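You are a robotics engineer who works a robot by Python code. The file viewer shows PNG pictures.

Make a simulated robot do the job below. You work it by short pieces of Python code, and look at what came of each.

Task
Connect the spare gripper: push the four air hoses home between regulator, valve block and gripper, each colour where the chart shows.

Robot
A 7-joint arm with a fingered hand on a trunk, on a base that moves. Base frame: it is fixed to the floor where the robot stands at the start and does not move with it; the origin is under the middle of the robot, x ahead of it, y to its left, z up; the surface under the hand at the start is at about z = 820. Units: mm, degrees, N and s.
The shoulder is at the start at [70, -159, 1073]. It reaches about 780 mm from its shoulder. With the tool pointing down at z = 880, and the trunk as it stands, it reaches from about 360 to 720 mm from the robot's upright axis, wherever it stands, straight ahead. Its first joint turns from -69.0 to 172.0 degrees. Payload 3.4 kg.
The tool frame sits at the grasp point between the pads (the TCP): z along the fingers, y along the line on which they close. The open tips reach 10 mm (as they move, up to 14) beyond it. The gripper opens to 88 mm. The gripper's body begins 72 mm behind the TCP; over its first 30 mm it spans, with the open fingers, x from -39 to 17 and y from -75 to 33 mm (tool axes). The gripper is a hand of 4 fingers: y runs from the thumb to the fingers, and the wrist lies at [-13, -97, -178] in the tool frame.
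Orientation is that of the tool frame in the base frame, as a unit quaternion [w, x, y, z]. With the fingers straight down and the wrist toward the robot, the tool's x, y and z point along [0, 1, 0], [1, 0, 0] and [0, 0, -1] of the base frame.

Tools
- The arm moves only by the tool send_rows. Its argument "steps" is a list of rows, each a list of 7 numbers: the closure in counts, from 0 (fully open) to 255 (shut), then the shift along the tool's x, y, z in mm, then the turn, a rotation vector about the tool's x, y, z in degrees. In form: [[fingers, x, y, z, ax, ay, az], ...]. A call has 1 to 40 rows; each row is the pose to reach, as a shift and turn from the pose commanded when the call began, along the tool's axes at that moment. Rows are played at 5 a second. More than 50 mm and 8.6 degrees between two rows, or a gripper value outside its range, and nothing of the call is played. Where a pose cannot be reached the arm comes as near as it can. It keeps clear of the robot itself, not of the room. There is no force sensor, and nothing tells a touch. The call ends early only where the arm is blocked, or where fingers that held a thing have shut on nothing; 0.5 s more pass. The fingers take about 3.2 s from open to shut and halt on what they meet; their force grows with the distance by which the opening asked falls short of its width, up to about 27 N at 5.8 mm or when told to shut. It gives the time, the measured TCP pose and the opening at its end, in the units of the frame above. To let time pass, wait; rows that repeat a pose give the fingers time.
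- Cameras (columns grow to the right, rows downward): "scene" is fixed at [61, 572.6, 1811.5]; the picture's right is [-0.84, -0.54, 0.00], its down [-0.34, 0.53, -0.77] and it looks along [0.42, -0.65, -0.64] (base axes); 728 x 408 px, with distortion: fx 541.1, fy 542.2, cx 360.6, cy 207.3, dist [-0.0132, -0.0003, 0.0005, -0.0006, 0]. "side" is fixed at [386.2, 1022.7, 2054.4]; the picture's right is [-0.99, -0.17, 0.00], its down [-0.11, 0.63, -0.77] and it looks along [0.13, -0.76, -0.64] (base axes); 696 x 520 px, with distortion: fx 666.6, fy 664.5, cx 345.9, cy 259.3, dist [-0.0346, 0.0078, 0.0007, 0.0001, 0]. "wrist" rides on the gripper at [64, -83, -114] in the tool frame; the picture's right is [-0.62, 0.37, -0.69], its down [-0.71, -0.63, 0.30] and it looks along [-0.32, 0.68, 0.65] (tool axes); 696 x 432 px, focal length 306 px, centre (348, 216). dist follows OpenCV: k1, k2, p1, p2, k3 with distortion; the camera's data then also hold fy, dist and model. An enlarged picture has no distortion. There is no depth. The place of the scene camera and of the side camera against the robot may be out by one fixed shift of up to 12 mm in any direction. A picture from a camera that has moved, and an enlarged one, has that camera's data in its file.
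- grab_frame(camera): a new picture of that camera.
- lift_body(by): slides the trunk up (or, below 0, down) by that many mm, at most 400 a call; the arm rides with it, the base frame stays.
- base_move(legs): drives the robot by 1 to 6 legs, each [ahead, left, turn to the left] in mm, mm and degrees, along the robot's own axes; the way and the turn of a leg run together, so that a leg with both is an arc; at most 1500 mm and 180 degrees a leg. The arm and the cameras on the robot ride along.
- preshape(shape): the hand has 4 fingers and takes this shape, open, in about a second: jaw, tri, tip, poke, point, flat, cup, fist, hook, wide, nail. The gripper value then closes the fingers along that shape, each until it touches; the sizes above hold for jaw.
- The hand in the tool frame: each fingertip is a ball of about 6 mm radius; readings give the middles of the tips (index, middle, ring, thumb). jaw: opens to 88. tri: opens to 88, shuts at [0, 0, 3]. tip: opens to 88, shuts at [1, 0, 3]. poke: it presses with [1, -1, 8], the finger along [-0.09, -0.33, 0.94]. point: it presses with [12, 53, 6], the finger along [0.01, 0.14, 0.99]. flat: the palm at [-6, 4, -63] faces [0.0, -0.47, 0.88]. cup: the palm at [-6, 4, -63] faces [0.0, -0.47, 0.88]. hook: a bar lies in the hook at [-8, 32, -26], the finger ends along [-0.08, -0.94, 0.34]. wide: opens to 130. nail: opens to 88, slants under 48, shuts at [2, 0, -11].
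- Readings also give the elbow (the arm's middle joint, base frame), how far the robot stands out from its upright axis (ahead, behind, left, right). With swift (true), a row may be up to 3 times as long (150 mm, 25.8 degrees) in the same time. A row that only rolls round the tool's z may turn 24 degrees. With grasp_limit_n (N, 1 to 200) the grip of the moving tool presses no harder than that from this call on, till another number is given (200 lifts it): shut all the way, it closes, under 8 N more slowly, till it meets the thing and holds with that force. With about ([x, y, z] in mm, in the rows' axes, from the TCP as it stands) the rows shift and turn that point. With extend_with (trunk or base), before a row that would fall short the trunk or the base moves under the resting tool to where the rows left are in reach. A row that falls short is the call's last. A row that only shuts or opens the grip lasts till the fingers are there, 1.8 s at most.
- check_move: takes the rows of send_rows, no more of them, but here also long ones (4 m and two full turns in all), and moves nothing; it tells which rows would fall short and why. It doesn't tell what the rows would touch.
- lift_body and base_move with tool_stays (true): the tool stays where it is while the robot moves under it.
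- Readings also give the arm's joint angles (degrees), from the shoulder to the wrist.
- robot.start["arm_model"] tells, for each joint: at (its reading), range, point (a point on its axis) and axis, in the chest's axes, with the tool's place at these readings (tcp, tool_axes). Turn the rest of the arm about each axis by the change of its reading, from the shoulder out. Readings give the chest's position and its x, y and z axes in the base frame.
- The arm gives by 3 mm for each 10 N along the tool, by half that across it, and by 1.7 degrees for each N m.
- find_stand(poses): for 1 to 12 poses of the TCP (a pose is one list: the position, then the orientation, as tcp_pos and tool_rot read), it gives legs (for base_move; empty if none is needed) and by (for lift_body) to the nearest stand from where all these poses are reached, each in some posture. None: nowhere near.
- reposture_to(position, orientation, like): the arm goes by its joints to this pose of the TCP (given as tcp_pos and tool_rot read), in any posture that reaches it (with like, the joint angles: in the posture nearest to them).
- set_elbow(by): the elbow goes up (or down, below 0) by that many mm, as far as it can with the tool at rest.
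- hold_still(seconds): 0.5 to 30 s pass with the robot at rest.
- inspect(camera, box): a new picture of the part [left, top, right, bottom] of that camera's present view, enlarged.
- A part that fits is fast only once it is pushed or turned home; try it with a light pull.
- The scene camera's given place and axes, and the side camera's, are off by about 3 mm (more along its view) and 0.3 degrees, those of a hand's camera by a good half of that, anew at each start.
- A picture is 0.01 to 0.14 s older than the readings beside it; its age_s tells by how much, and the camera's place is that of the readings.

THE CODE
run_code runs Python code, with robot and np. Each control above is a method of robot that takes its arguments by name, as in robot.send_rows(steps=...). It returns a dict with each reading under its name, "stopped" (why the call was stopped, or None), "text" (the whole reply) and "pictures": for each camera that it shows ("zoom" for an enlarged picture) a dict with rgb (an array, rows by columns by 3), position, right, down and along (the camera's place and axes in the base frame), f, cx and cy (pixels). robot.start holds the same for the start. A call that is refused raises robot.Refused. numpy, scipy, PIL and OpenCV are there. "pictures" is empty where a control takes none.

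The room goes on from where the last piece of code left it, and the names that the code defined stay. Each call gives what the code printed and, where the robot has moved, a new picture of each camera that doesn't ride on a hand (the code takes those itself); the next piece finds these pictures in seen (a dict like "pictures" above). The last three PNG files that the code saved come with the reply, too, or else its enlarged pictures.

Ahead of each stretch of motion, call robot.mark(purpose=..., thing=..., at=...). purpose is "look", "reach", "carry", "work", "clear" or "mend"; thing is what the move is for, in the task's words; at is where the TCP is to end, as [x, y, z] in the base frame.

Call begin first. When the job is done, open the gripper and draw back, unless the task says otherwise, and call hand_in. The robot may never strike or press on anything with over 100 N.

Request:
begin()

```text
The code runs in /workdir/runs/start0.
t: 0.0
tcp_pos: [327.4, -520.1, 1161.1]
tool_rot: [0.0, 0.707, 0.707, 0.0]
grip_width: 87.4
shape: jaw
fingertips: [[4.7, 48.3, 2.0], [-9.1, 49.8, 3.6], [-22.7, 49.8, 0.2], [0.0, -50.4, 0.6]]
joint angles: [164.1, 12.8, -74.6, 76.6, -131.7, 78.7, 99.9]
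elbow: [148.2, -247.3, 1330.0]
trunk travel left (down, up): [-696.0, 144.0]
robot x, y, heading: [-1.2, 1.5, 0.0]
stands out: [391.0, 225.0, 222.0, 573.0]
chest position: [-0.3, -2.8, 1073.1]
chest axes: [[1.0, 0.0, 0.0], [0.0, 1.0, 0.0016], [0.0, -0.0016, 1.0]]
at 0 s; pictures: scene, side
```

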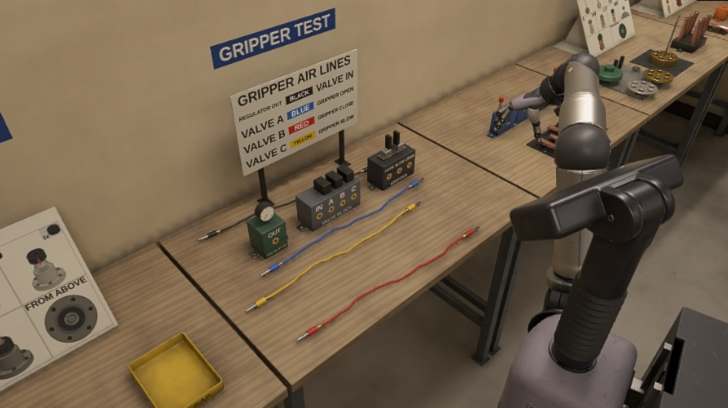

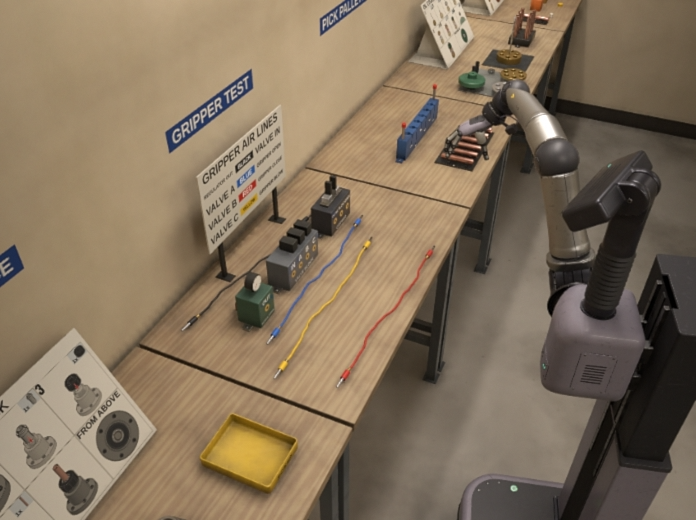

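```python
print(robot.start.keys())
print(robot.start['arm_model'])
import cv2
from PIL import Image
def sv(p,name): Image.fromarray(p['rgb']).save(name)
r=robot.inspect(camera='scene',box=[220,30,440,200]); print(r['text']); z=r['pictures']['zoom']; print({k:v for k,v in z.items() if k!='rgb'}, z['rgb'].shape); sv(z,'a.png')
r=robot.inspect(camera='scene',box=[180,120,440,300]); sv(r['pictures']['zoom'],'b.png')
r=robot.inspect(camera='side',box=[170,160,450,400]); sv(r['pictures']['zoom'],'c.png')
```

```text
dict_keys(['stopped', 'text', 't', 'tcp_pos', 'tool_rot', 'grip_width', 'shape', 'fingertips', 'joint angles', 'elbow', 'trunk travel left (down, up)', 'robot x, y, heading', 'stands out', 'chest position', 'chest axes', 'pictures', 'arm_model'])
{'at': [164.14, 12.81, -74.59, 76.6, -131.66, 78.73, 99.95], 'range': [[-66.0, 170.0], [-23.0, 147.0], [-147.0, 147.0], [2.0, 144.0], [-164.0, 164.0], [-115.0, 115.0], [-172.0, 172.0]], 'point': [[70.0, -90.4, 0.4], [70.0, -157.0, 0.5], [92.3, -175.5, 79.3], [150.1, -245.5, 255.1], [179.9, -335.7, 278.2], [230.3, -527.7, 267.9], [263.4, -527.8, 224.0]], 'axis': [[0.0, -1.0, 0.0016], [0.962, -0.0004, -0.2732], [0.2664, -0.2202, 0.9384], [0.9435, 0.2587, -0.2071], [0.2535, -0.9659, -0.0516], [0.7866, 0.1748, 0.5922], [0.6017, -0.0018, -0.7987]], 'slides': [False, False, False, False, False, False, False], 'tcp': [327.2, -515.5, 90.1], 'tool_axes': [[-0.0006, 1.0, -0.0027], [1.0, 0.0006, -0.0001], [-0.0001, -0.0027, -1.0]]}
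2.40 times; it has an f, cx and cy of its own
{'position': array([  61. ,  572.6, 1811.5]), 'right': array([-0.8419, -0.5397,  0.    ]), 'down': array([-0.3429,  0.5348, -0.7723]), 'along': array([ 0.4168, -0.6501, -0.6353]), 'f': 1300.0, 'cx': 437.5, 'cy': 426.0, 'age_s': 0.108} (409, 728, 3)
at 0 s; pictures: a.png, b.png, c.png
```

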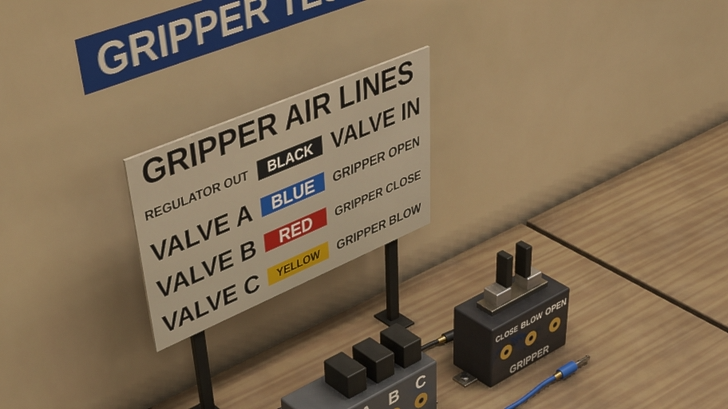

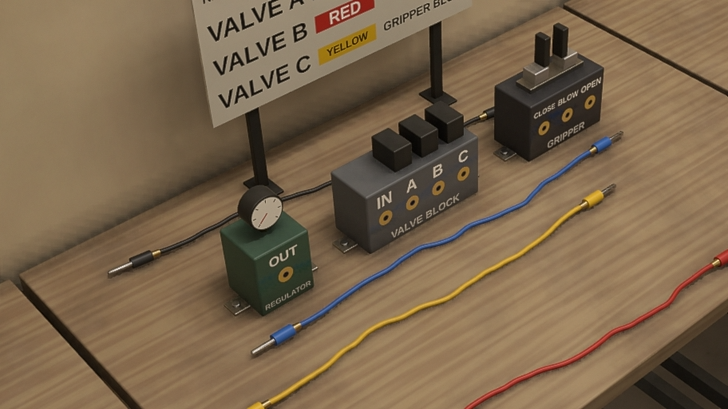

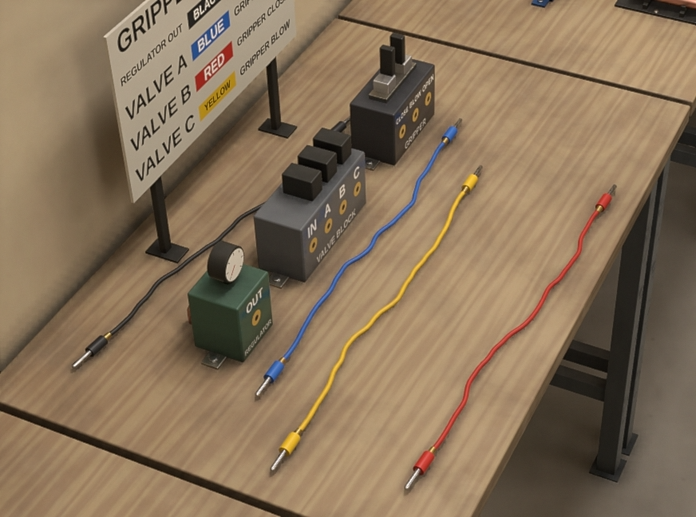

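```python
Z={}
def zoom(cam,c,name,w=None):
    W,H={'scene':(728,408),'side':(696,520),'wrist':(696,432)}[cam]
    w=w or W/6; h=w*H/W
    l=min(max(c[0]-w/2,0),W-w); t=min(max(c[1]-h/2,0),H-h)
    r=robot.inspect(camera=cam,box=[int(round(l)),int(round(t)),int(round(l+w)),int(round(t+h))])
    z=r['pictures']['zoom']; Z[name]=z; sv(z,name+'.png'); return z
zoom('scene',(268,235),'s_reg'); zoom('scene',(329,200),'s_val'); zoom('scene',(388,168),'s_grip')
```

```text
at 0 s; pictures: s_reg.png, s_val.png, s_grip.png
```

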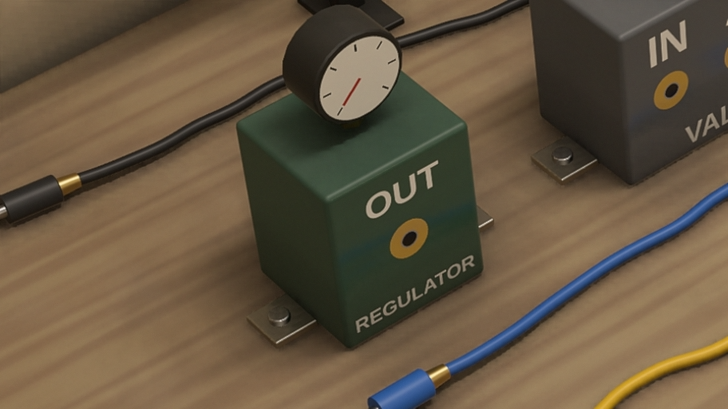

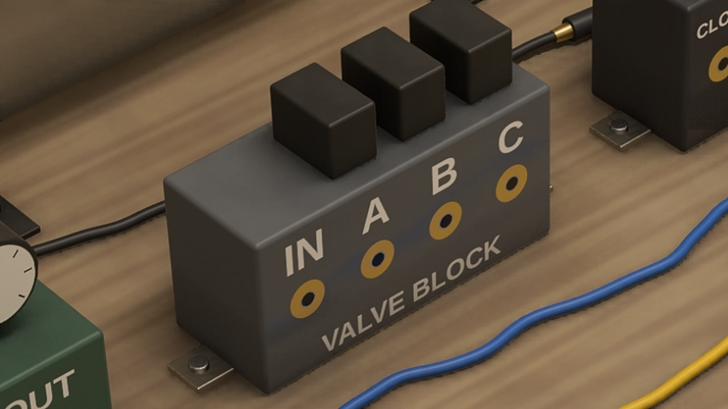

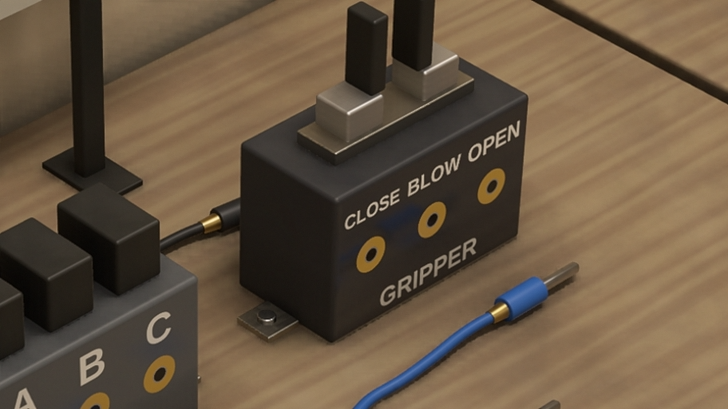

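```python
zoom('side',(257,305),'d_reg'); zoom('side',(295,255),'d_val'); zoom('side',(333,212),'d_grip')
```

```text
at 0 s; pictures: d_reg.png, d_val.png, d_grip.png
```

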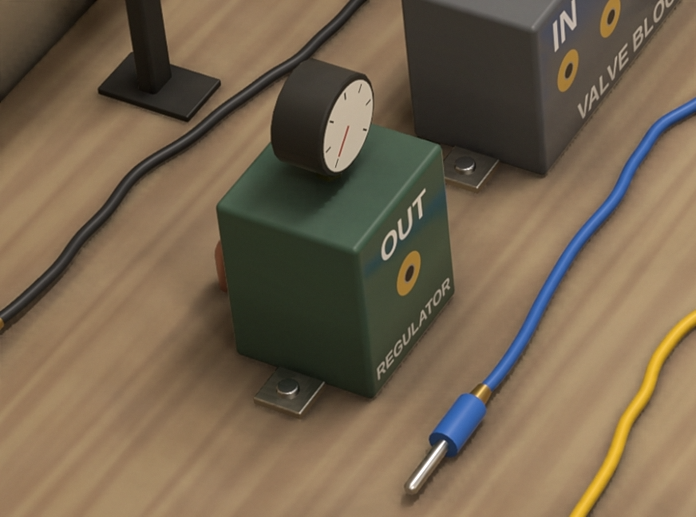

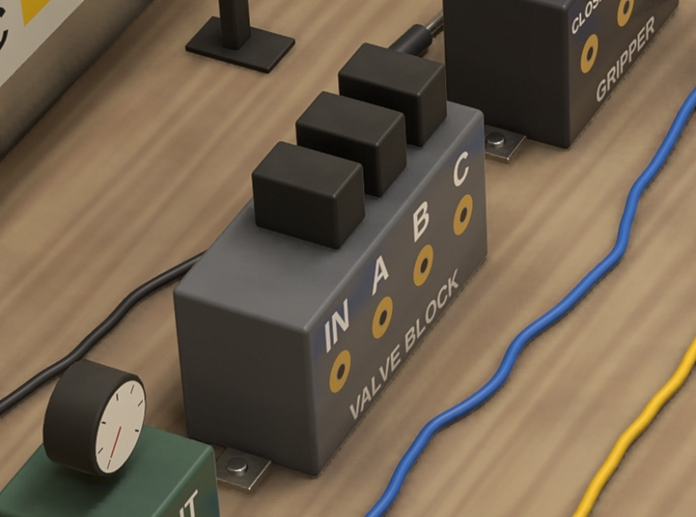

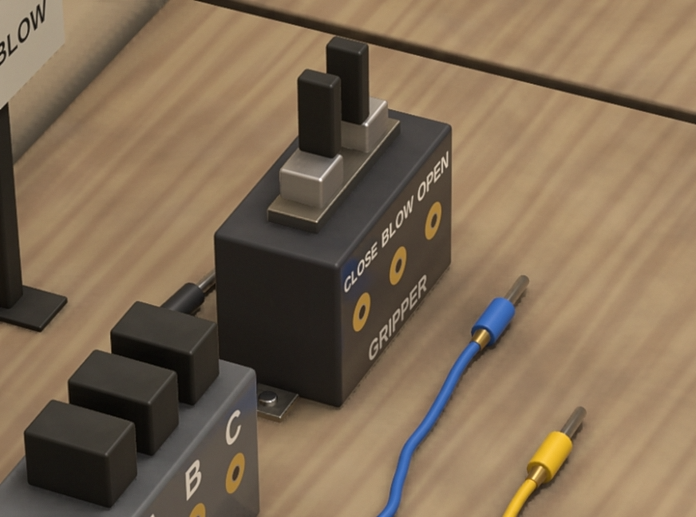

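```python
np.set_printoptions(precision=2,suppress=True,linewidth=150)
def ray(p,uv):
    d=np.array(p['along'])+np.array(p['right'])*(uv[0]-p['cx'])/p['f']+np.array(p['down'])*(uv[1]-p['cy'])/p.get('fy',p['f'])
    return np.array(p['position'],float),d/np.linalg.norm(d)
def tri(*obs):
    A=np.zeros((3,3));b=np.zeros(3);R=[]
    for p,uv in obs:
        o,d=ray(p,uv);M=np.eye(3)-np.outer(d,d);A+=M;b+=M@o;R.append((o,M))
    x=np.linalg.solve(A,b)
    return x,[round(float(np.linalg.norm(M@(x-o))),2) for o,M in R]
def onz(p,uv,z):
    o,d=ray(p,uv);return o+d*(z-o[2])/d[2]
def proj(p,X):
    v=np.array(X,float)-p['position'];zz=v@p['along']
    return np.stack([p['cx']+p['f']*(v@p['right'])/zz,p['cy']+p.get('fy',p['f'])*(v@p['down'])/zz],-1)
def ring(p,uv,r=28):
    im=p['rgb'].astype(float);u,v=int(uv[0]),int(uv[1])
    s=im[v-r:v+r,u-r:u+r]
    sc=s[...,0]-s[...,2]
    m=(sc>(np.percentile(sc,95)+np.percentile(sc,30))/2).astype(np.uint8)
    cs,_=cv2.findContours(m,cv2.RETR_EXTERNAL,cv2.CHAIN_APPROX_NONE)
    c=max(cs,key=cv2.contourArea);e=cv2.fitEllipse(c)
    return np.array(e[0])+[u-r,v-r],e[1]
PO={'OUT':(('s_reg',(409,238)),('d_reg',(408,273))),
'IN':(('s_val',(307,299)),('d_val',(340,371))),'A':(('s_val',(377,259)),('d_val',(382,317))),'B':(('s_val',(445,220)),('d_val',(423,265))),'C':(('s_val',(511,183)),('d_val',(463,214))),
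'CLOSE':(('s_grip',(371,254)),('d_grip',(361,311))),'BLOW':(('s_grip',(432,219)),('d_grip',(398,265))),'OPEN':(('s_grip',(491,186)),('d_grip',(433,220)))}
port={};portuv={}
for k,(a,b) in PO.items():
    ua,ea=ring(Z[a[0]],a[1]);ub,eb=ring(Z[b[0]],b[1],r=26)
    portuv[k]=((a[0],ua),(b[0],ub))
    x,e=tri((Z[a[0]],ua),(Z[b[0]],ub));port[k]=x;print(k,ua,ub,x,e,np.array(ea),np.array(eb))
for n,a,b in [('reg fl bot',('s_reg',(349,349)),('d_reg',(373,398))),('reg fl top',('s_reg',(328,197)),('d_reg',(359,248))),('reg fr top',('s_reg',(466,122)),('d_reg',(441,146))),('reg bl top',('s_reg',(237,122)),('d_reg',(218,205))),
 ('val fl bot',('s_val',(269,394)),('d_val',(316,476))),('val fl top',('s_val',(256,249)),('d_val',(308,331))),('val fr top',('s_val',(549,84)),('d_val',(483,111))),('val bl top',('s_val',(164,177)),('d_val',(174,289))),('val fr bot',('s_val',(549,233)),('d_val',(486,259))),
 ('gr fl bot',('s_grip',(332,343)),('d_grip',(340,406))),('gr fl top',('s_grip',(335,203)),('d_grip',(338,264))),('gr fr top',('s_grip',(527,94)),('d_grip',(451,124))),('gr bl top',('s_grip',(241,143)),('d_grip',(215,232))),('gr jaw top',('s_grip',(368,19)),('d_grip',(331,86))),('sol top',('s_val',(331,124)),('d_val',(335,186))),('gauge c',('s_reg',(359,79)),('d_reg',(348,126)))]:
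    print(n,*tri((Z[a[0]],a[1]),(Z[b[0]],b[1])))
```

```text
OUT [408.51 238.  ] [408.29 272.67] [ 800.06 -172.59  857.76] [1.51, 1.51] [28.83 45.92] [18.16 46.1 ]
IN [306.88 298.32] [339.67 370.73] [ 763.06 -314.71  857.62] [1.76, 1.76] [26.11 42.7 ] [16.16 43.13]
A [377.1 258.7] [381.87 317.05] [ 752.62 -355.69  857.26] [1.78, 1.78] [25.4  42.28] [15.57 42.35]
B [445.3  220.21] [422.86 264.83] [ 742.08 -396.57  857.08] [1.84, 1.84] [24.28 41.82] [14.98 41.57]
C [511.06 182.86] [462.54 214.32] [ 731.43 -436.9   857.3 ] [1.9, 1.9] [23.89 40.94] [14.59 40.76]
CLOSE [370.44 254.  ] [361.03 311.75] [ 695.62 -575.84  856.74] [2.08, 2.08] [21.67 39.63] [13.48 38.87]
BLOW [431.6 219.3] [397.47 265.15] [ 684.54 -618.51  856.77] [2.17, 2.17] [21.13 38.98] [12.88 38.17]
OPEN [490.89 185.67] [432.69 220.13] [ 673.52 -661.1   856.75] [2.24, 2.24] [20.55 38.6 ] [12.58 37.86]
reg fl bot [ 809.51 -136.9   814.99] [1.53, 1.53]
reg fl top [ 808.3  -137.3   904.31] [1.24, 1.24]
reg fr top [ 791.66 -207.87  901.92] [1.09, 1.09]
reg bl top [ 875.34 -155.24  901.61] [1.42, 1.42]
val fl bot [ 771.41 -292.57  811.28] [1.58, 1.58]
val fl top [ 769.01 -288.29  902.58] [1.82, 1.82]
val fr top [ 725.16 -460.7   903.11] [1.43, 1.43]
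val bl top [ 836.13 -308.06  901.46] [1.68, 1.68]
val fr bot [ 726.61 -462.76  810.12] [1.39, 1.39]
gr fl bot [ 702.37 -551.76  813.61] [2.4, 2.4]
gr fl top [ 701.67 -549.3   902.9 ] [3.26, 3.26]
gr fr top [ 667.92 -683.85  902.36] [2.2, 2.2]
gr bl top [ 768.   -568.58  901.79] [2.45, 2.45]
gr jaw top [ 713.13 -595.47  977.91] [1.74, 1.74]
sol top [ 768.83 -347.93  936.36] [3.62, 3.62]
gauge c [ 821.95 -178.39  934.  ] [1.62, 1.62]
at 0 s; pictures: none, as the robot has not moved
```

```python
ends={'bkL':((210,235),(190,323)),'bkR':((361,172),(306,218)),'blL':((272,269),(273,336)),'blR':((413,184),(358,221)),'yeL':((258,304),(281,369)),'yeR':((412,206),(368,242)),'reL':((310,332),(343,378)),'reR':((470,233),(430,252))}
for k,(a,b) in ends.items():
    zoom('scene',a,'s_'+k);zoom('side',b,'d_'+k)
def crop(p,c,w=200,h=200,s=2):
    im=p['rgb'];l=int(c[0]-w/2);t=int(c[1]-h/2)
    M=np.float32([[s,0,-l*s+(s-1)/2],[0,s,-t*s+(s-1)/2]])
    o=cv2.warpAffine(im,M,(w*s,h*s),flags=cv2.INTER_CUBIC)
    for x in range((l//20+1)*20,l+w,20):
        cv2.line(o,(int((x-l)*s+(s-1)/2),0),(int((x-l)*s+(s-1)/2),6),(255,255,255),1)
        if x%40==0:cv2.putText(o,str(x),(int((x-l)*s)-12,18),0,0.38,(255,255,255),1)
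    for y in range((t//20+1)*20,t+h,20):
        cv2.line(o,(0,int((y-t)*s+(s-1)/2)),(6,int((y-t)*s+(s-1)/2)),(255,255,255),1)
        if y%40==0:cv2.putText(o,str(y),(8,int((y-t)*s)+4),0,0.38,(255,255,255),1)
    return o
ks=list(ends)
for i in range(2):
    top=np.hstack([crop(Z['s_'+k],(364,204)) for k in ks[4*i:4*i+4]]);bot=np.hstack([crop(Z['d_'+k],(348,260)) for k in ks[4*i:4*i+4]])
    Image.fromarray(np.vstack([top,bot])).save(f'm{i}.png')
r=robot.grab_frame(camera='wrist');sv(r['pictures']['wrist'],'w.png');print({k:v for k,v in r['pictures']['wrist'].items() if k!='rgb'});W0=r['pictures']['wrist'];print(r['text'])
```

```text
{'position': array([ 243.1, -454.5, 1275.2]), 'right': array([ 0.37, -0.62,  0.69]), 'down': array([-0.63, -0.72, -0.3 ]), 'along': array([ 0.68, -0.32, -0.65]), 'f': 306.3, 'cx': 348.0, 'cy': 216.0, 'age_s': 0.121}
taken
at 0 s; pictures: m0.png, m1.png, w.png
```

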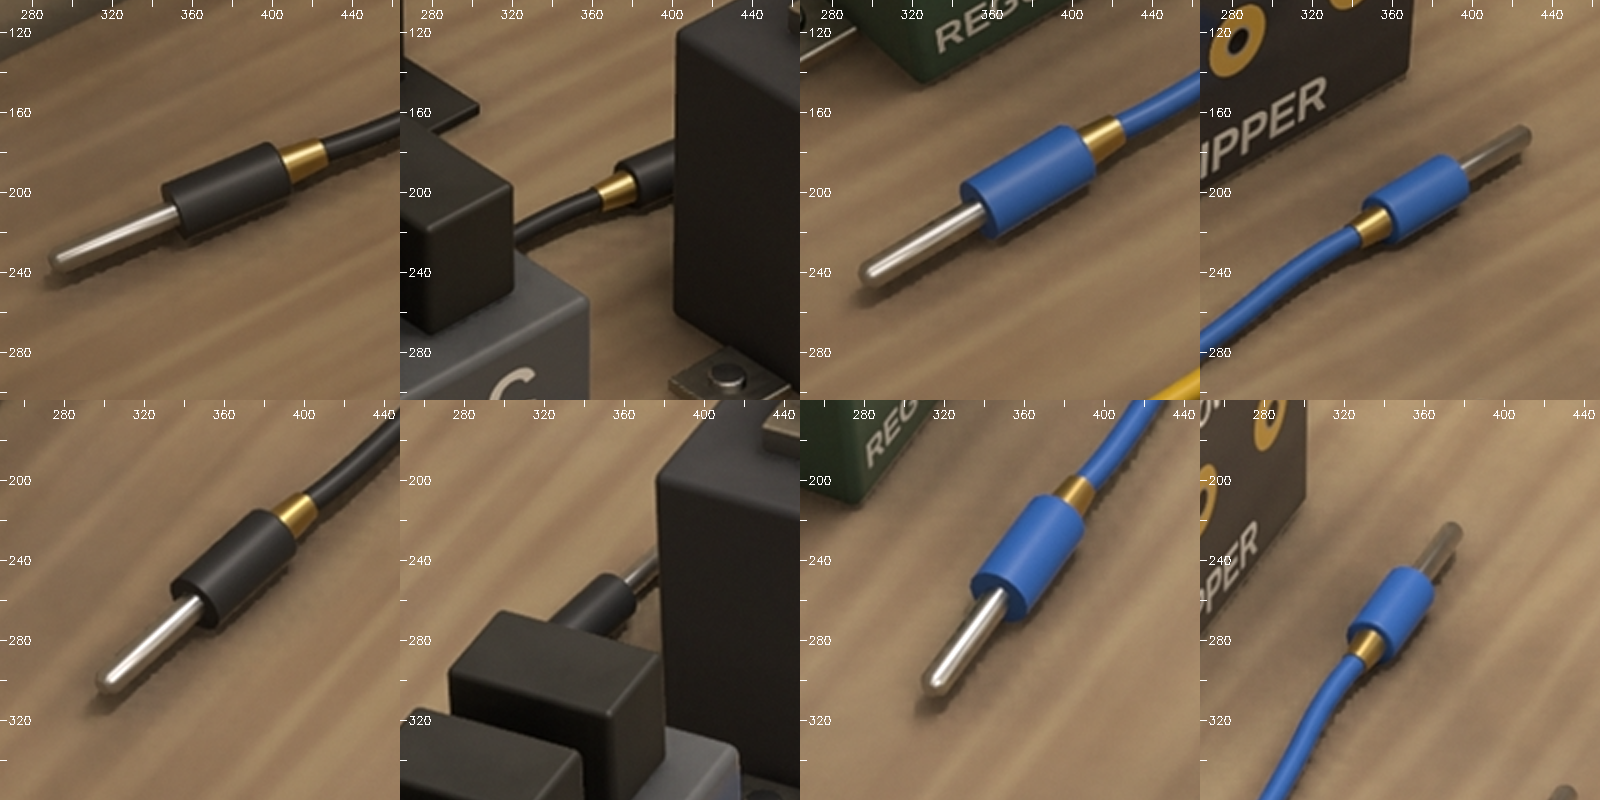

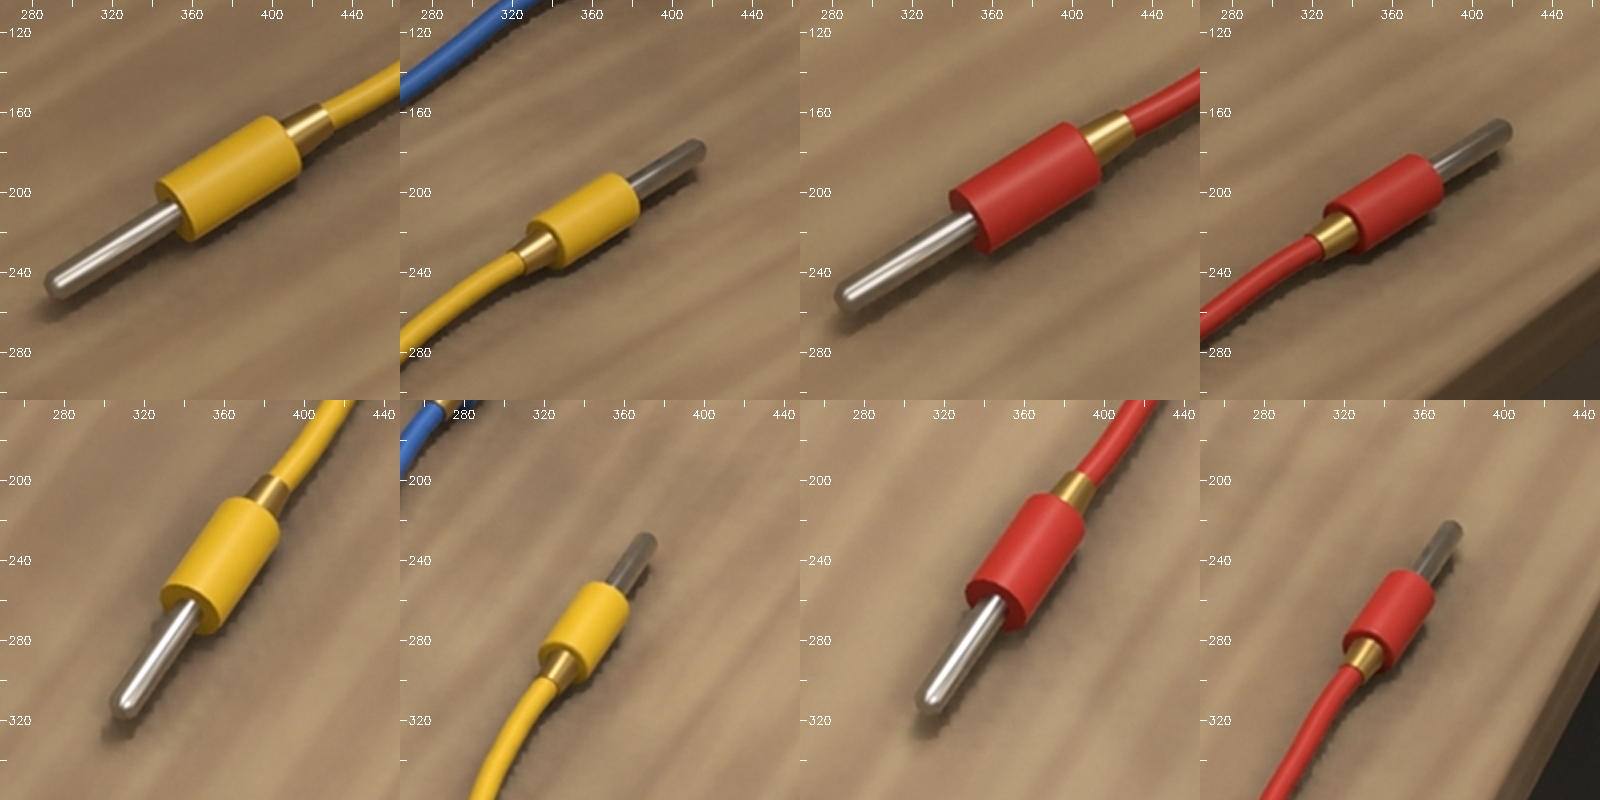

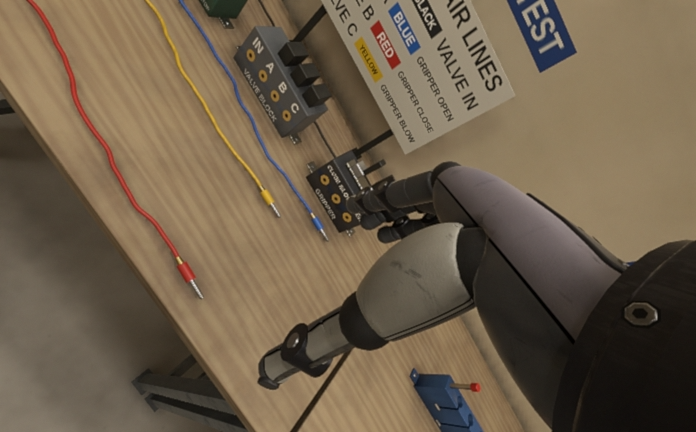

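```python
def ms(X,Y): return (264+((X%400)-.5)/2,104+(Y-.5)/2)
def md(X,Y): return (248+((X%400)-.5)/2,160+(Y-400-.5)/2)
E={'bkL':[(50,265),(325,153),(227,190),(100,690),(311,502),(233,568)],
'blL':[(862,280),(1122,126),(1028,181),(928,695),(1085,482),(1028,557)],
'blR':[(1530,131),(1357,236),(1416,199),(1457,523),(1358,662),(1391,612)],
'yeL':[(46,291),(328,116),(228,178),(117,716),(278,481),(220,565)],
'yeR':[(704,146),(520,262),(583,221),(651,534),(551,684),(584,632)],
'reL':[(837,302),(1129,123),(1026,187),(923,712),(1086,478),(1026,561)],
'reR':[(1510,126),(1316,246),(1384,203),(1456,521),(1355,671),(1389,620)]}
PL={}
for k,v in E.items():
    P=[tri((Z['s_'+k],ms(*v[i])),(Z['d_'+k],md(*v[i+3]))) for i in range(3)]
    t,f,c=[p[0] for p in P];d=t-f
    PL[k]=dict(tip=t,fer=f,c=c,yaw=np.degrees(np.arctan2(d[1],d[0])))
    print(k,t,f,c,[p[1][0] for p in P],'len',np.linalg.norm(d).round(1),np.linalg.norm(t-c).round(1),'yaw',PL[k]['yaw'].round(1))
print('bkR',onz(Z['s_bkR'],ms(600,199),820),onz(Z['s_bkR'],ms(628,185),820),onz(Z['d_bkR'],md(620,589),820),onz(Z['d_bkR'],md(657,556),820))
print('wrist',W0['position'],W0['right'].tolist(),W0['down'].tolist(),W0['along'].tolist())
for k in port: print(k,proj(W0,port[k]))
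for k in PL: print(k,proj(W0,PL[k]['c']))
zoom('wrist',(270,85),'w0_val',w=150);zoom('wrist',(310,205),'w0_grip',w=150);zoom('wrist',(188,275),'w0_re')
```

```text
bkL [1009.34  -91.    817.26] [ 982.87 -151.87  818.82] [ 993.65 -130.97  817.51] [1.22, 1.77, 1.39] len 66.4 42.9 yaw 66.5
blL [779.41 -82.48 818.55] [ 761.41 -146.83  820.22] [ 768.06 -123.31  819.89] [0.89, 1.45, 1.38] len 66.8 42.4 yaw 74.4
blR [ 625.09 -670.98  819.92] [ 641.02 -606.66  819.99] [ 635.94 -628.83  820.13] [2.64, 2.31, 2.61] len 66.3 43.5 yaw -103.9
yeL [732.85  25.63 820.17] [715.34 -38.91 821.21] [721.98 -15.9  820.31] [0.78, 1.37, 1.1] len 66.9 42.9 yaw 74.8
yeR [ 579.41 -562.81  820.71] [ 595.09 -497.84  821.79] [ 590.24 -520.6   820.97] [2.49, 2.18, 2.22] len 66.8 43.6 yaw -103.6
reL [580.85  26.4  820.86] [558.54 -35.56 823.54] [567.15 -14.06 821.31] [0.59, 1.18, 1.08] len 65.9 42.7 yaw 70.2
reR [ 390.02 -549.16  822.52] [ 410.09 -484.82  824.14] [ 403.56 -508.24  822.4 ] [2.5, 2.19, 2.03] len 67.4 43.1 yaw -107.3
bkR [ 804.83 -589.77  820.  ] [ 802.03 -599.06  820.  ] [ 794.89 -632.35  820.  ] [ 788.43 -648.5   820.  ]
wrist [ 243.1 -454.5 1275.2] [0.3702, -0.6199, 0.6919] [-0.6286, -0.7155, -0.3048] [0.684, -0.3222, -0.6545]
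OUT [208.05 -14.85]
IN [251.96  58.85]
A [264.03  79.2 ]
B [275.84  99.06]
C [287.3  118.19]
CLOSE [324.97 181.51]
BLOW [336.1  200.12]
OPEN [346.98 218.32]
bkL [244.54 -27.67]
blL [166.57 -22.29]
blR [317.81 224.12]
yeL [ 88.92 -85.38]
yeR [268.24 198.11]
reL [-31.71 -93.29]
reR [188.43 270.69]
at 0 s; pictures: w0_val.png, w0_grip.png, w0_re.png
```

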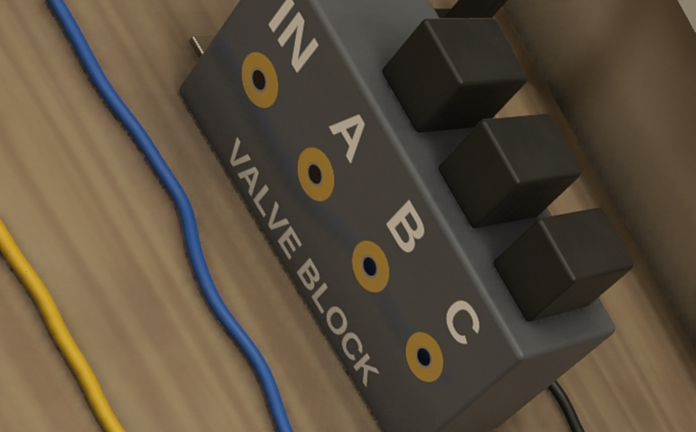

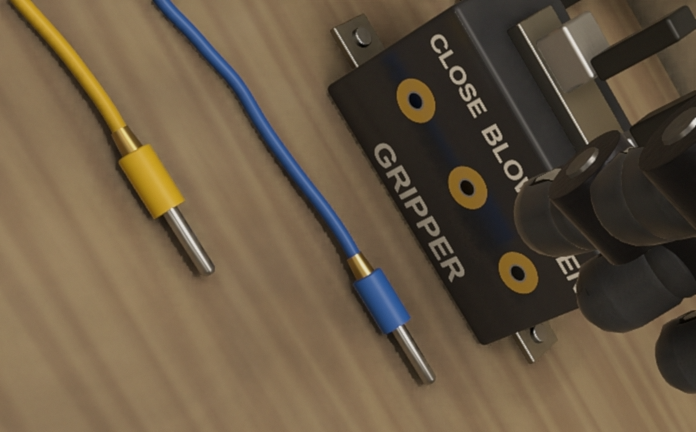

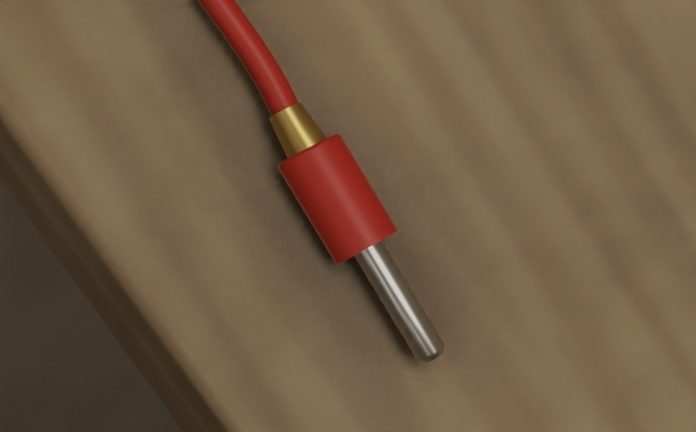

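```python
zoom('scene',(540,115),'s_hand');zoom('side',(478,130),'d_hand');zoom('side',(520,390),'d_base',w=348)
```

```text
at 0 s; pictures: s_hand.png, d_hand.png, d_base.png
```

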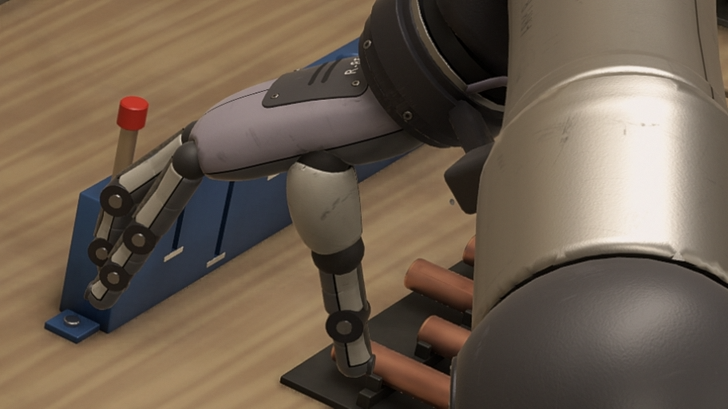

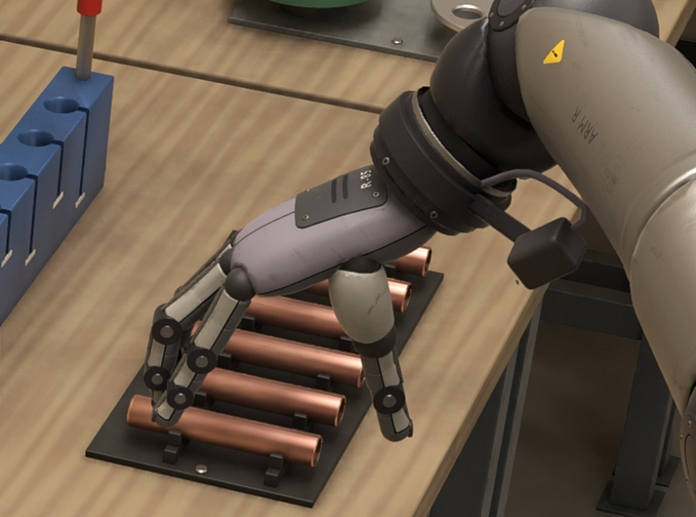

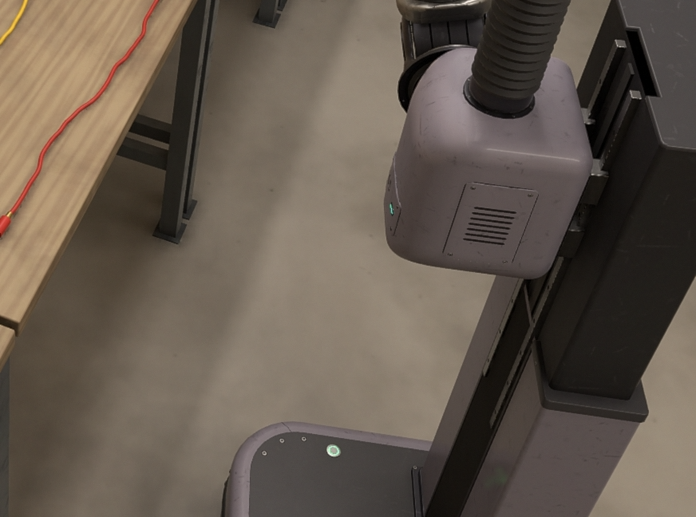

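```python
from scipy.spatial.transform import Rotation as Rot, Slerp
from scipy.optimize import least_squares
S0=robot.start['pictures']['scene'];D0=robot.start['pictures']['side']
print({k:v for k,v in S0.items() if k!='rgb'})
def und(p,uv):
    if 'dist' not in p: return uv
    K=np.array([[p['f'],0,p['cx']],[0,p['fy'],p['cy']],[0,0,1]])
    return cv2.undistortPoints(np.array([[uv]],float),K,np.array(p['dist']),P=K)[0,0]
TH=np.radians(-14.52);U=np.array([np.cos(TH),np.sin(TH),0]);V=np.array([-np.sin(TH),np.cos(TH),0]);ZZ=np.array([0,0,1.])
RB=np.stack([U,V,ZZ],1)
def tob(x): return np.array(x,float)@RB
def frb(x): return np.array(x,float)@RB.T
for k in port: print(k,tob(port[k]))
for k in PL: print(k,tob(PL[k]['c']),PL[k]['yaw']+14.52)
for n,uv in [('front-left',(354,427)),('front-right',(471,208)),('back-left',(139,345)),('back-right',(305,167)),('tray1',(297,440)),('tray2',(233,414)),('tray3',(272,490)),('board',(156,430)),('post1',(226,277)),('post2',(277,220))]:
    print(n,tob(onz(D0,und(D0,uv),812)))
for n,a,b in [('sign tl',(231,96),(197,175)),('sign bl',(244,176),(211,254)),('sign tr',(358,49),(281,105)),('sign br',(358,123),(285,180)),('board top',(55,207),(74,329))]:
    x,e=tri((S0,und(S0,a)),(D0,und(D0,b)));print(n,tob(x),e)
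print('leg',tob(onz(D0,und(D0,(431,379)),0)))
print('base', onz(Z['d_base'],(228,470),250),onz(Z['d_base'],(290,423),250),onz(Z['d_base'],(222,510),200))
# wrist observations
for k,uv in dict(IN=(259,79),A=(315,174),B=(370,266),C=(424,357)).items():
    u,e=ring(Z['w0_val'],uv,r=34);portuv[k]+=(('w0_val',u),);print(k,u,proj(Z['w0_val'],port[k]),e)
for k,uv in dict(CLOSE=(415,101),BLOW=(467,188),OPEN=(517,273)).items():
    u,e=ring(Z['w0_grip'],uv,r=30);portuv[k]+=(('w0_grip',u),);print(k,u,proj(Z['w0_grip'],port[k]),e)
print(Z['w0_val']['f'],Z['w0_re']['f'])
```

```text
{'position': array([  61. ,  572.6, 1811.5]), 'right': array([-0.84, -0.54,  0.  ]), 'down': array([-0.34,  0.53, -0.77]), 'along': array([ 0.42, -0.65, -0.64]), 'f': 541.1, 'cx': 360.6, 'cy': 207.3, 'fy': 542.2, 'dist': array([-0.01, -0.  ,  0.  , -0.  ,  0.  ]), 'model': 'radial', 'age_s': 0.108}
OUT [817.78  33.52 857.76]
IN [ 817.59 -113.35  857.62]
A [ 817.76 -155.63  857.26]
B [ 817.8  -197.86  857.08]
C [ 817.61 -239.56  857.3 ]
CLOSE [ 817.77 -383.04  856.74]
BLOW [ 817.75 -427.13  856.77]
OPEN [ 817.76 -471.12  856.75]
bkL [994.75 122.34 817.51] 81.01675687919207
blL [774.45  73.19 819.89] 88.89628613717076
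blR [ 773.28 -449.3   820.13] -89.39575505173306
yeL [702.9  165.62 820.31] 89.33422452553494
yeR [ 701.91 -355.99  820.97] -89.04836473451991
reL [552.56 128.58 821.31] 84.71509377709876
reR [ 518.09 -390.82  822.4 ] -92.81010895136937
front-left [475.88 250.35 812.  ]
front-right [ 475.77 -685.93  812.  ]
back-left [1073.96  246.48  812.  ]
back-right [1078.25 -688.1   812.  ]
tray1 [576.35 333.94 812.  ]
tray2 [742.31 331.86 812.  ]
tray3 [566.55 464.46 812.  ]
board [876.12 441.56 812.  ]
post1 [1013.77  -69.6   812.  ]
post2 [1014.64 -369.8   812.  ]
sign tl [1010.41  -12.43 1182.78] [3.59, 3.59]
sign bl [1001.8    -5.86  945.83] [1.42, 1.42]
sign tr [1011.31 -436.15 1177.46] [1.61, 1.61]
sign br [1014.7  -436.62  926.3 ] [3.42, 3.42]
board top [1024.84  441.93 1071.92] [0.12, 0.12]
leg [ 524.21 -633.27    0.  ]
base [232.45 -84.87 250.  ] [ 140.46 -181.91  250.  ] [234.53 -47.39 200.  ]
IN [259.51  79.46] [265.08  95.72] (33.56725311279297, 56.0737190246582)
A [315.48 173.62] [320.56 189.27] (33.71453094482422, 53.78199768066406)
B [370.23 266.  ] [374.83 280.51] (34.321231842041016, 51.634525299072266)
C [423.97 356.47] [427.51 368.47] (34.36646270751953, 50.085853576660156)
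CLOSE [415.53 100.23] [416.77 108.09] (34.540191650390625, 45.93526840209961)
BLOW [467.16 187.14] [467.92 193.59] (34.07538986206055, 44.9310188293457)
OPEN [517.86 272.32] [517.91 277.25] (33.41484832763672, 45.12466812133789)
1407.8 1838.0
at 0 s; pictures: none, as the robot has not moved
```

```python
AM=robot.start['arm_model'];q0=np.array(AM['at']);LIM=np.array(AM['range']);AP=np.array(AM['point']);AX=np.array(AM['axis']);AX/=np.linalg.norm(AX,axis=1)[:,None]
TA=np.array(AM['tool_axes']).T;TA=Rot.from_matrix(TA).as_matrix()
def fk(q):
    R=np.eye(3);t=np.zeros(3);pts=[]
    Rs=Rot.from_rotvec(AX*np.radians(np.array(q)-q0)[:,None]).as_matrix()
    for i in range(7):
        pts.append(R@AP[i]+t)
        t=t+R@(AP[i]-Rs[i]@AP[i]);R=R@Rs[i]
    return R@np.array(AM['tcp'])+t,R@TA,np.array(pts)
def gripR(kind,yaw,tilt,roll=0,pitch=0):
    # yaw: stem direction in bench frame (deg); returns tool rotation in base frame
    s=1 if kind=='P' else -1
    R0=np.array([[s,0,0],[0,-s,0],[0,0,-1.]]).T
    return RB@Rot.from_euler('z',yaw,degrees=True).as_matrix()@Rot.from_euler('y',pitch,degrees=True).as_matrix()@Rot.from_euler('x',roll,degrees=True).as_matrix()@Rot.from_euler('y',-tilt,degrees=True).as_matrix()@R0
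def ik(p,R,base,qi,w=0.02):
    # base: x,y,heading,chest z
    Rc=Rot.from_euler('z',base[2],degrees=True).as_matrix();c=np.array([base[0],base[1],base[3]])
    pl=Rc.T@(p-c);Rl=Rc.T@R;mid=LIM.mean(1);hw=(LIM[:,1]-LIM[:,0])/2
    def f(q):
        a,b,_=fk(q)
        return np.r_[a-pl,200*Rot.from_matrix(b@Rl.T).as_rotvec(),w*(q-qi)*.3,1.0*((q-mid)/hw)**6]
    s=least_squares(f,np.clip(qi,LIM[:,0]+.1,LIM[:,1]-.1),bounds=(LIM[:,0],LIM[:,1]),max_nfev=60)
    a,b,pts=fk(s.x)
    return s.x,np.linalg.norm(s.fun[:6]),pts@Rc.T+c
def quat(R): q=Rot.from_matrix(R).as_quat();return [q[3],q[0],q[1],q[2]]
def q2R(q): return Rot.from_quat([q[1],q[2],q[3],q[0]]).as_matrix()
seqR=[('blR',[773,-449,828],gripR('N',-90,22)),('OPEN',[802,-471,866],gripR('N',0,22)),('yeR',[702,-356,828],gripR('N',-90,22)),('BLOW',[802,-427,866],gripR('N',0,22)),('reR',[518,-391,828],gripR('N',-93,22)),('CLOSE',[802,-383,866],gripR('N',0,22))]
seqL=[('blL',[770,0,828],gripR('P',90,15)),('A',[802,-155,866],gripR('P',0,15)),('yeL',[702,50,828],gripR('P',90,15)),('C',[802,-240,866],gripR('P',0,15)),('reL',[552,20,828],gripR('P',95,15)),('B',[802,-198,866],gripR('P',0,15))]
seqK=[('bkL',[995,122,828],gripR('P',81,15)),('up',[870,350,1220],gripR('P',81,15)),('OUT',[802,33,866],gripR('P',0,15)),('bkR',[930,100,828],gripR('N',-80,22)),('IN',[802,-113,866],gripR('N',0,22))]
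def test(seq,bu,bv,hd,cz,q=q0):
    b=frb([bu,bv,0]);base=[b[0],b[1],hd-14.52,cz];print('base',np.round(base))
    for n,p,R in seq:
        q,e,pts=ik(frb(p),R,base,q);print('  ',n,q.round(0),round(e,1),'sh',tob(pts[1]).round(0),'el',tob(pts[3]).round(0),'wr',tob(pts[5]).round(0))
    return q
test(seqR,200,-280,14.5,1073);test(seqR,200,-280,14.5,1200)
test(seqL,220,120,14.5,1073);test(seqL,220,120,14.5,1200)
test(seqK,260,120,14.5,1073)
```

```text
base [ 123. -321.   -0. 1073.]
   blR [ 135.    5.  -10.  109. -125.  -20.  119.] 0.0 sh [ 307. -414. 1074.] el [ 525. -387. 1249.] wr [ 676. -394.  998.]
   OPEN [ 133.   28.  -21.   83. -127.   53.   27.] 0.0 sh [ 307. -414. 1074.] el [ 530. -500. 1222.] wr [ 747. -568. 1036.]
   yeR [ 138.    7.   11.  122. -114.  -43.  115.] 0.0 sh [ 307. -414. 1074.] el [ 515. -391. 1262.] wr [ 605. -301.  998.]
   BLOW [ 135.   26.  -15.   87. -128.   46.   30.] 0.0 sh [ 307. -414. 1074.] el [ 529. -490. 1229.] wr [ 747. -524. 1036.]
   reR [ 131.   14.   28.  144. -107.  -72.  129.] 51.2 sh [ 307. -414. 1074.] el [ 536. -410. 1236.] wr [ 472. -281.  981.]
   CLOSE [ 135.   25.   -8.   90. -131.   40.   34.] 0.0 sh [ 307. -414. 1074.] el [ 529. -484. 1232.] wr [ 747. -480. 1036.]
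base [ 123. -321.   -0. 1200.]
   blR [ 112.   14.   -1.   97. -139.  -33.  128.] 0.0 sh [ 307. -414. 1201.] el [ 579. -414. 1274.] wr [ 676. -394.  998.]
   OPEN [ 112.   38.   -4.   73. -129.   44.   19.] 0.0 sh [ 307. -414. 1201.] el [ 558. -529. 1256.] wr [ 747. -568. 1036.]
   yeR [ 110.   17.   19.  109. -132.  -56.  122.] 0.0 sh [ 307. -414. 1201.] el [ 581. -418. 1266.] wr [ 605. -301.  998.]
   BLOW [ 113.   37.    2.   77. -131.   37.   21.] 0.0 sh [ 307. -414. 1201.] el [ 560. -521. 1262.] wr [ 747. -524. 1036.]
   reR [104.   9.  16. 140.  39.  81. -23.] 0.0 sh [ 307. -414. 1201.] el [ 583. -379. 1240.] wr [ 424. -331.  998.]
   CLOSE [104.  -0. -34.  80. -78.  64.  11.] 0.0 sh [ 307. -414. 1201.] el [ 579. -359. 1244.] wr [ 747. -480. 1036.]
base [ 243.   61.   -0. 1073.]
   blL [132.  -2. -26. 115. -57.  36.  72.] 0.0 sh [ 327.  -14. 1074.] el [ 545.   39. 1242.] wr [673. -58. 996.]
   A [129.  -3. -30.  97. -30. -25. 120.] 0.0 sh [ 327.  -14. 1074.] el [ 552.   45. 1232.] wr [ 744.  -58. 1034.]
   yeL [141.  -3. -15. 131. -33.  34.  49.] 0.0 sh [ 327.  -14. 1074.] el [ 518.   41. 1272.] wr [605.  -8. 996.]
   C [124.   3. -41.  92.  -9. -19.  94.] 0.0 sh [ 327.  -14. 1074.] el [ 570.   13. 1212.] wr [ 744. -143. 1034.]
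   reL [143.  13. -28. 144. -59.  43.  41.] 57.6 sh [ 327.  -14. 1074.] el [ 522.  -44. 1274.] wr [529. -82. 983.]
   B [127.  -1. -36.  95. -20. -21. 108.] 0.0 sh [ 327.  -14. 1074.] el [ 561.   32. 1222.] wr [ 744. -101. 1034.]
base [ 243.   61.   -0. 1200.]
   blL [107.  -1. -24. 102. -38.  43.  61.] 0.0 sh [ 327.  -14. 1201.] el [ 595.   47. 1259.] wr [673. -58. 996.]
   A [105.  -7. -35.  88. -13. -15. 120.] 0.0 sh [ 327.  -14. 1201.] el [ 591.   71. 1249.] wr [ 744.  -58. 1034.]
   yeL [112.  -2. -14. 118. -21.  47.  42.] 0.0 sh [ 327.  -14. 1201.] el [ 586.   58. 1282.] wr [605.  -8. 996.]
   C [101.   3. -42.  83.  10. -11.  91.] 0.0 sh [ 327.  -14. 1201.] el [ 604.   21. 1234.] wr [ 744. -143. 1034.]
   reL [104.   3. -15. 141. -21.  78.  26.] 0.0 sh [ 327.  -14. 1201.] el [ 601.   35. 1241.] wr [461. -46. 996.]
   B [116.  26.  -9.  86.  93.  36. -20.] 0.0 sh [ 327.  -14. 1201.] el [ 588.  -79. 1283.] wr [ 744. -101. 1034.]
base [ 282.   51.   -0. 1073.]
   bkL [ 102.  -14.  -39.   53. -106.   28.  165.] 0.0 sh [ 367.  -14. 1074.] el [ 621.  101. 1112.] wr [890.  80. 996.]
   up [ 156.  -23.  -10.   71. -121.   37.  172.] 108.4 sh [ 367.  -14. 1074.] el [ 467.  120. 1300.] wr [ 750.  197. 1316.]
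   OUT [137.  -8.   2. 102. -50. -49. 155.] 0.0 sh [ 367.  -14. 1074.] el [ 560.   76. 1257.] wr [ 744.  130. 1034.]
   bkR [119.   3.  10.  75. -83. -30.  67.] 0.0 sh [ 367.  -14. 1074.] el [ 620.   41. 1184.] wr [825. 137. 998.]
   IN [ 139.   24.  -35.   95. -118.   60.   13.] 0.0 sh [ 367.  -14. 1074.] el [ 576.  -94. 1244.] wr [ 747. -210. 1036.]
at 0 s; pictures: none, as the robot has not moved
```

```python
def testc(seq,bu,bv,hd,cz,q=q0,n=6):
    b=frb([bu,bv,0]);base=[b[0],b[1],hd-14.52,cz];print('base',np.round(base))
    Rc=Rot.from_euler('z',base[2],degrees=True).as_matrix();a,R0,_=fk(q);p0=Rc@a+[base[0],base[1],cz];R0=Rc@R0
    for nme,p,R in seq:
        p=frb(p);sl=Slerp([0,1],Rot.from_matrix([R0,R]));em=0
        for s in np.linspace(0,1,n+1)[1:]:
            q,e,pts=ik(p0+(p-p0)*s,sl(s).as_matrix(),base,q);em=max(em,e)
        p0,R0=p,R
        print('  ',nme,q.round(0),round(em,1),'el',tob(pts[3]).round(0),'wr',tob(pts[5]).round(0))
    return q
testc(seqR+seqL,205,-150,14.52,1190)
testc(seqR+seqL,200,-170,30,1190)
print(tob(onz(D0,und(D0,(543,365)),960)),onz(D0,und(D0,(543,365)),960))
```

```text
base [ 161. -197.    0. 1190.]
   blR [102.   1. -37.  96. -19.  27.  29.] 0.0 el [ 586. -235. 1228.] wr [ 676. -394.  998.]
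   OPEN [ 94.  31. -41.  50. -93.  80.  15.] 0.0 el [ 576. -381. 1185.] wr [ 747. -568. 1036.]
   yeR [115.   3. -15. 116.  18.  38. -16.] 0.0 el [ 574. -241. 1283.] wr [ 605. -301.  998.]
   BLOW [ 102.   28.  -33.   62. -101.   71.   12.] 0.0 el [ 580. -366. 1218.] wr [ 747. -524. 1036.]
   reR [108.  25. -14. 144.   7.  78. -20.] 3.5 el [ 582. -345. 1243.] wr [ 426. -331.  995.]
   CLOSE [103.  19. -37.  70. -92.  71.  10.] 0.0 el [ 588. -323. 1227.] wr [ 747. -480. 1036.]
   blL [105.  -2.  21.  82.  45.  25. -29.] 0.0 el [ 574. -194. 1237.] wr [673. -58. 996.]
   A [ 98.   9.  40.  66.  92.  79. -16.] 0.0 el [ 589. -240. 1206.] wr [ 744.  -58. 1034.]
   yeL [ 94.   7.  47.  89.  42.  50. -45.] 0.0 el [ 588. -228. 1191.] wr [605.  -8. 996.]
   C [101.  24.  39.  78.  83.  77. -15.] 0.0 el [ 590. -313. 1218.] wr [ 744. -143. 1034.]
   reL [ 96.   5.  44. 119.  30.  69. -24.] 0.0 el [ 585. -217. 1200.] wr [461. -46. 996.]
   B [100.  16.  39.  73.  88.  77. -15.] 0.0 el [ 592. -276. 1215.] wr [ 744. -101. 1034.]
base [ 151. -215.   15. 1190.]
   blR [ 93.   7. -50. 101. -24.  38.  47.] 0.0 el [ 606. -183. 1189.] wr [ 676. -394.  998.]
   OPEN [ 96.  45. -48.  58. -89.  83.   9.] 0.0 el [ 605. -363. 1190.] wr [ 747. -568. 1036.]
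   yeR [112.  10. -27. 121.   9.  41.   1.] 0.0 el [ 597. -192. 1270.] wr [ 605. -301.  998.]
   BLOW [103.  39. -46.  69. -91.  77.   6.] 0.0 el [ 611. -338. 1217.] wr [ 747. -524. 1036.]
   reR [102.  37. -20. 144.   3.  84. -11.] 12.1 el [ 616. -315. 1211.] wr [ 428. -334.  986.]
   CLOSE [104.  32. -46.  77. -87.  76.   4.] 0.0 el [ 616. -301. 1228.] wr [ 747. -480. 1036.]
   blL [111.  -1.   2.  91.  26.  21.   9.] 0.0 el [ 571. -129. 1263.] wr [673. -58. 996.]
   A [107.  20.  22.  77. 102.  69. -10.] 0.0 el [ 609. -212. 1245.] wr [ 744.  -58. 1034.]
   yeL [106.  11.  28.  97.  43.  43. -24.] 0.0 el [ 597. -170. 1241.] wr [605.  -8. 996.]
   C [111.  36.  22.  88.  88.  69.  -9.] 0.0 el [ 613. -292. 1251.] wr [ 744. -143. 1034.]
   reL [105.   8.  33. 124.  33.  67.  -8.] 0.0 el [ 590. -153. 1238.] wr [461. -46. 996.]
   B [108.  31.  27.  83.  91.  73.  -9.] 0.0 el [ 616. -266. 1241.] wr [ 744. -101. 1034.]
[125.07  33.65 960.  ] [129.52   1.22 960.  ]
at 0 s; pictures: none, as the robot has not moved
```

```python
robot.mark(purpose='reach',thing='blue hose, gripper end',at=[636,-629,826])
r=robot.base_move(legs=[[152,-195,0]]);print(r['text'])
r=robot.lift_body(by=115,tool_stays=True);print(r['text'])
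r=robot.preshape(shape='tri');print(r['text']);last=r
zoom('wrist',(380,270),'w_hand',w=348)
def zat(cam,X,name,w=None):
    p={'scene':S0,'side':D0}[cam] if cam!='wrist' else robot.grab_frame(camera='wrist')['pictures']['wrist']
    return zoom(cam,proj(p,X),name,w)
zat('side',np.array(r['tcp_pos'])+[-20,0,50],'d_hand');zat('scene',np.array(r['tcp_pos'])+[-20,0,40],'s_hand')
```

```text
t: 2.2
tcp_pos: [481.8, -717.6, 1160.9]
tool_rot: [0.0, 0.706, 0.708, 0.001]
grip_width: 87.8
shape: jaw
fingertips: [[4.7, 48.3, 2.0], [-9.1, 49.8, 3.6], [-22.7, 49.8, 0.2], [0.0, -50.4, 0.6]]
joint angles: [164.1, 12.9, -74.6, 76.5, -131.7, 78.8, 100.0]
elbow: [306.7, -443.5, 1330.8]
trunk travel left (down, up): [-696.0, 144.0]
robot x, y, heading: [150.7, -198.9, -0.0]
stands out: [391.0, 256.0, 247.0, 574.0]
chest position: [154.7, -199.0, 1074.1]
chest axes: [[1.0, 0.0013, -0.0003], [-0.0013, 1.0, 0.0022], [0.0003, -0.0022, 1.0]]
t: 4.4
tcp_pos: [481.8, -717.3, 1160.6]
tool_rot: [0.0, 0.706, 0.708, 0.001]
grip_width: 87.8
shape: jaw
fingertips: [[4.7, 48.3, 2.0], [-9.1, 49.8, 3.6], [-22.7, 49.8, 0.2], [0.0, -50.4, 0.6]]
joint angles: [162.9, 16.2, -70.3, 93.8, -127.0, 62.5, 85.7]
elbow: [314.3, -460.3, 1432.4]
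trunk travel left (down, up): [-811.0, 29.0]
robot x, y, heading: [150.8, -199.0, -0.0]
stands out: [391.0, 256.0, 247.0, 573.0]
chest position: [154.9, -200.1, 1187.1]
chest axes: [[1.0, 0.0012, 0.0], [-0.0012, 1.0, 0.0017], [0.0, -0.0017, 1.0]]
t: 5.3
tcp_pos: [481.8, -717.2, 1161.1]
tool_rot: [0.0, 0.706, 0.708, 0.001]
grip_width: 86.3
shape: tri
fingertips: [[6.7, 48.9, 1.7], [-7.4, 50.3, 3.4], [-20.7, -5.9, -42.5], [0.0, -50.4, 0.6]]
joint angles: [162.9, 16.1, -70.4, 93.8, -127.1, 62.5, 85.8]
elbow: [314.3, -460.3, 1432.4]
trunk travel left (down, up): [-811.0, 29.0]
robot x, y, heading: [150.8, -199.0, -0.0]
stands out: [391.0, 256.0, 247.0, 572.0]
chest position: [155.0, -200.1, 1187.0]
chest axes: [[1.0, 0.0012, 0.0], [-0.0012, 1.0, 0.0017], [0.0, -0.0017, 1.0]]
at 5 s; pictures: scene, side, w_hand.png, d_hand.png, s_hand.png
```

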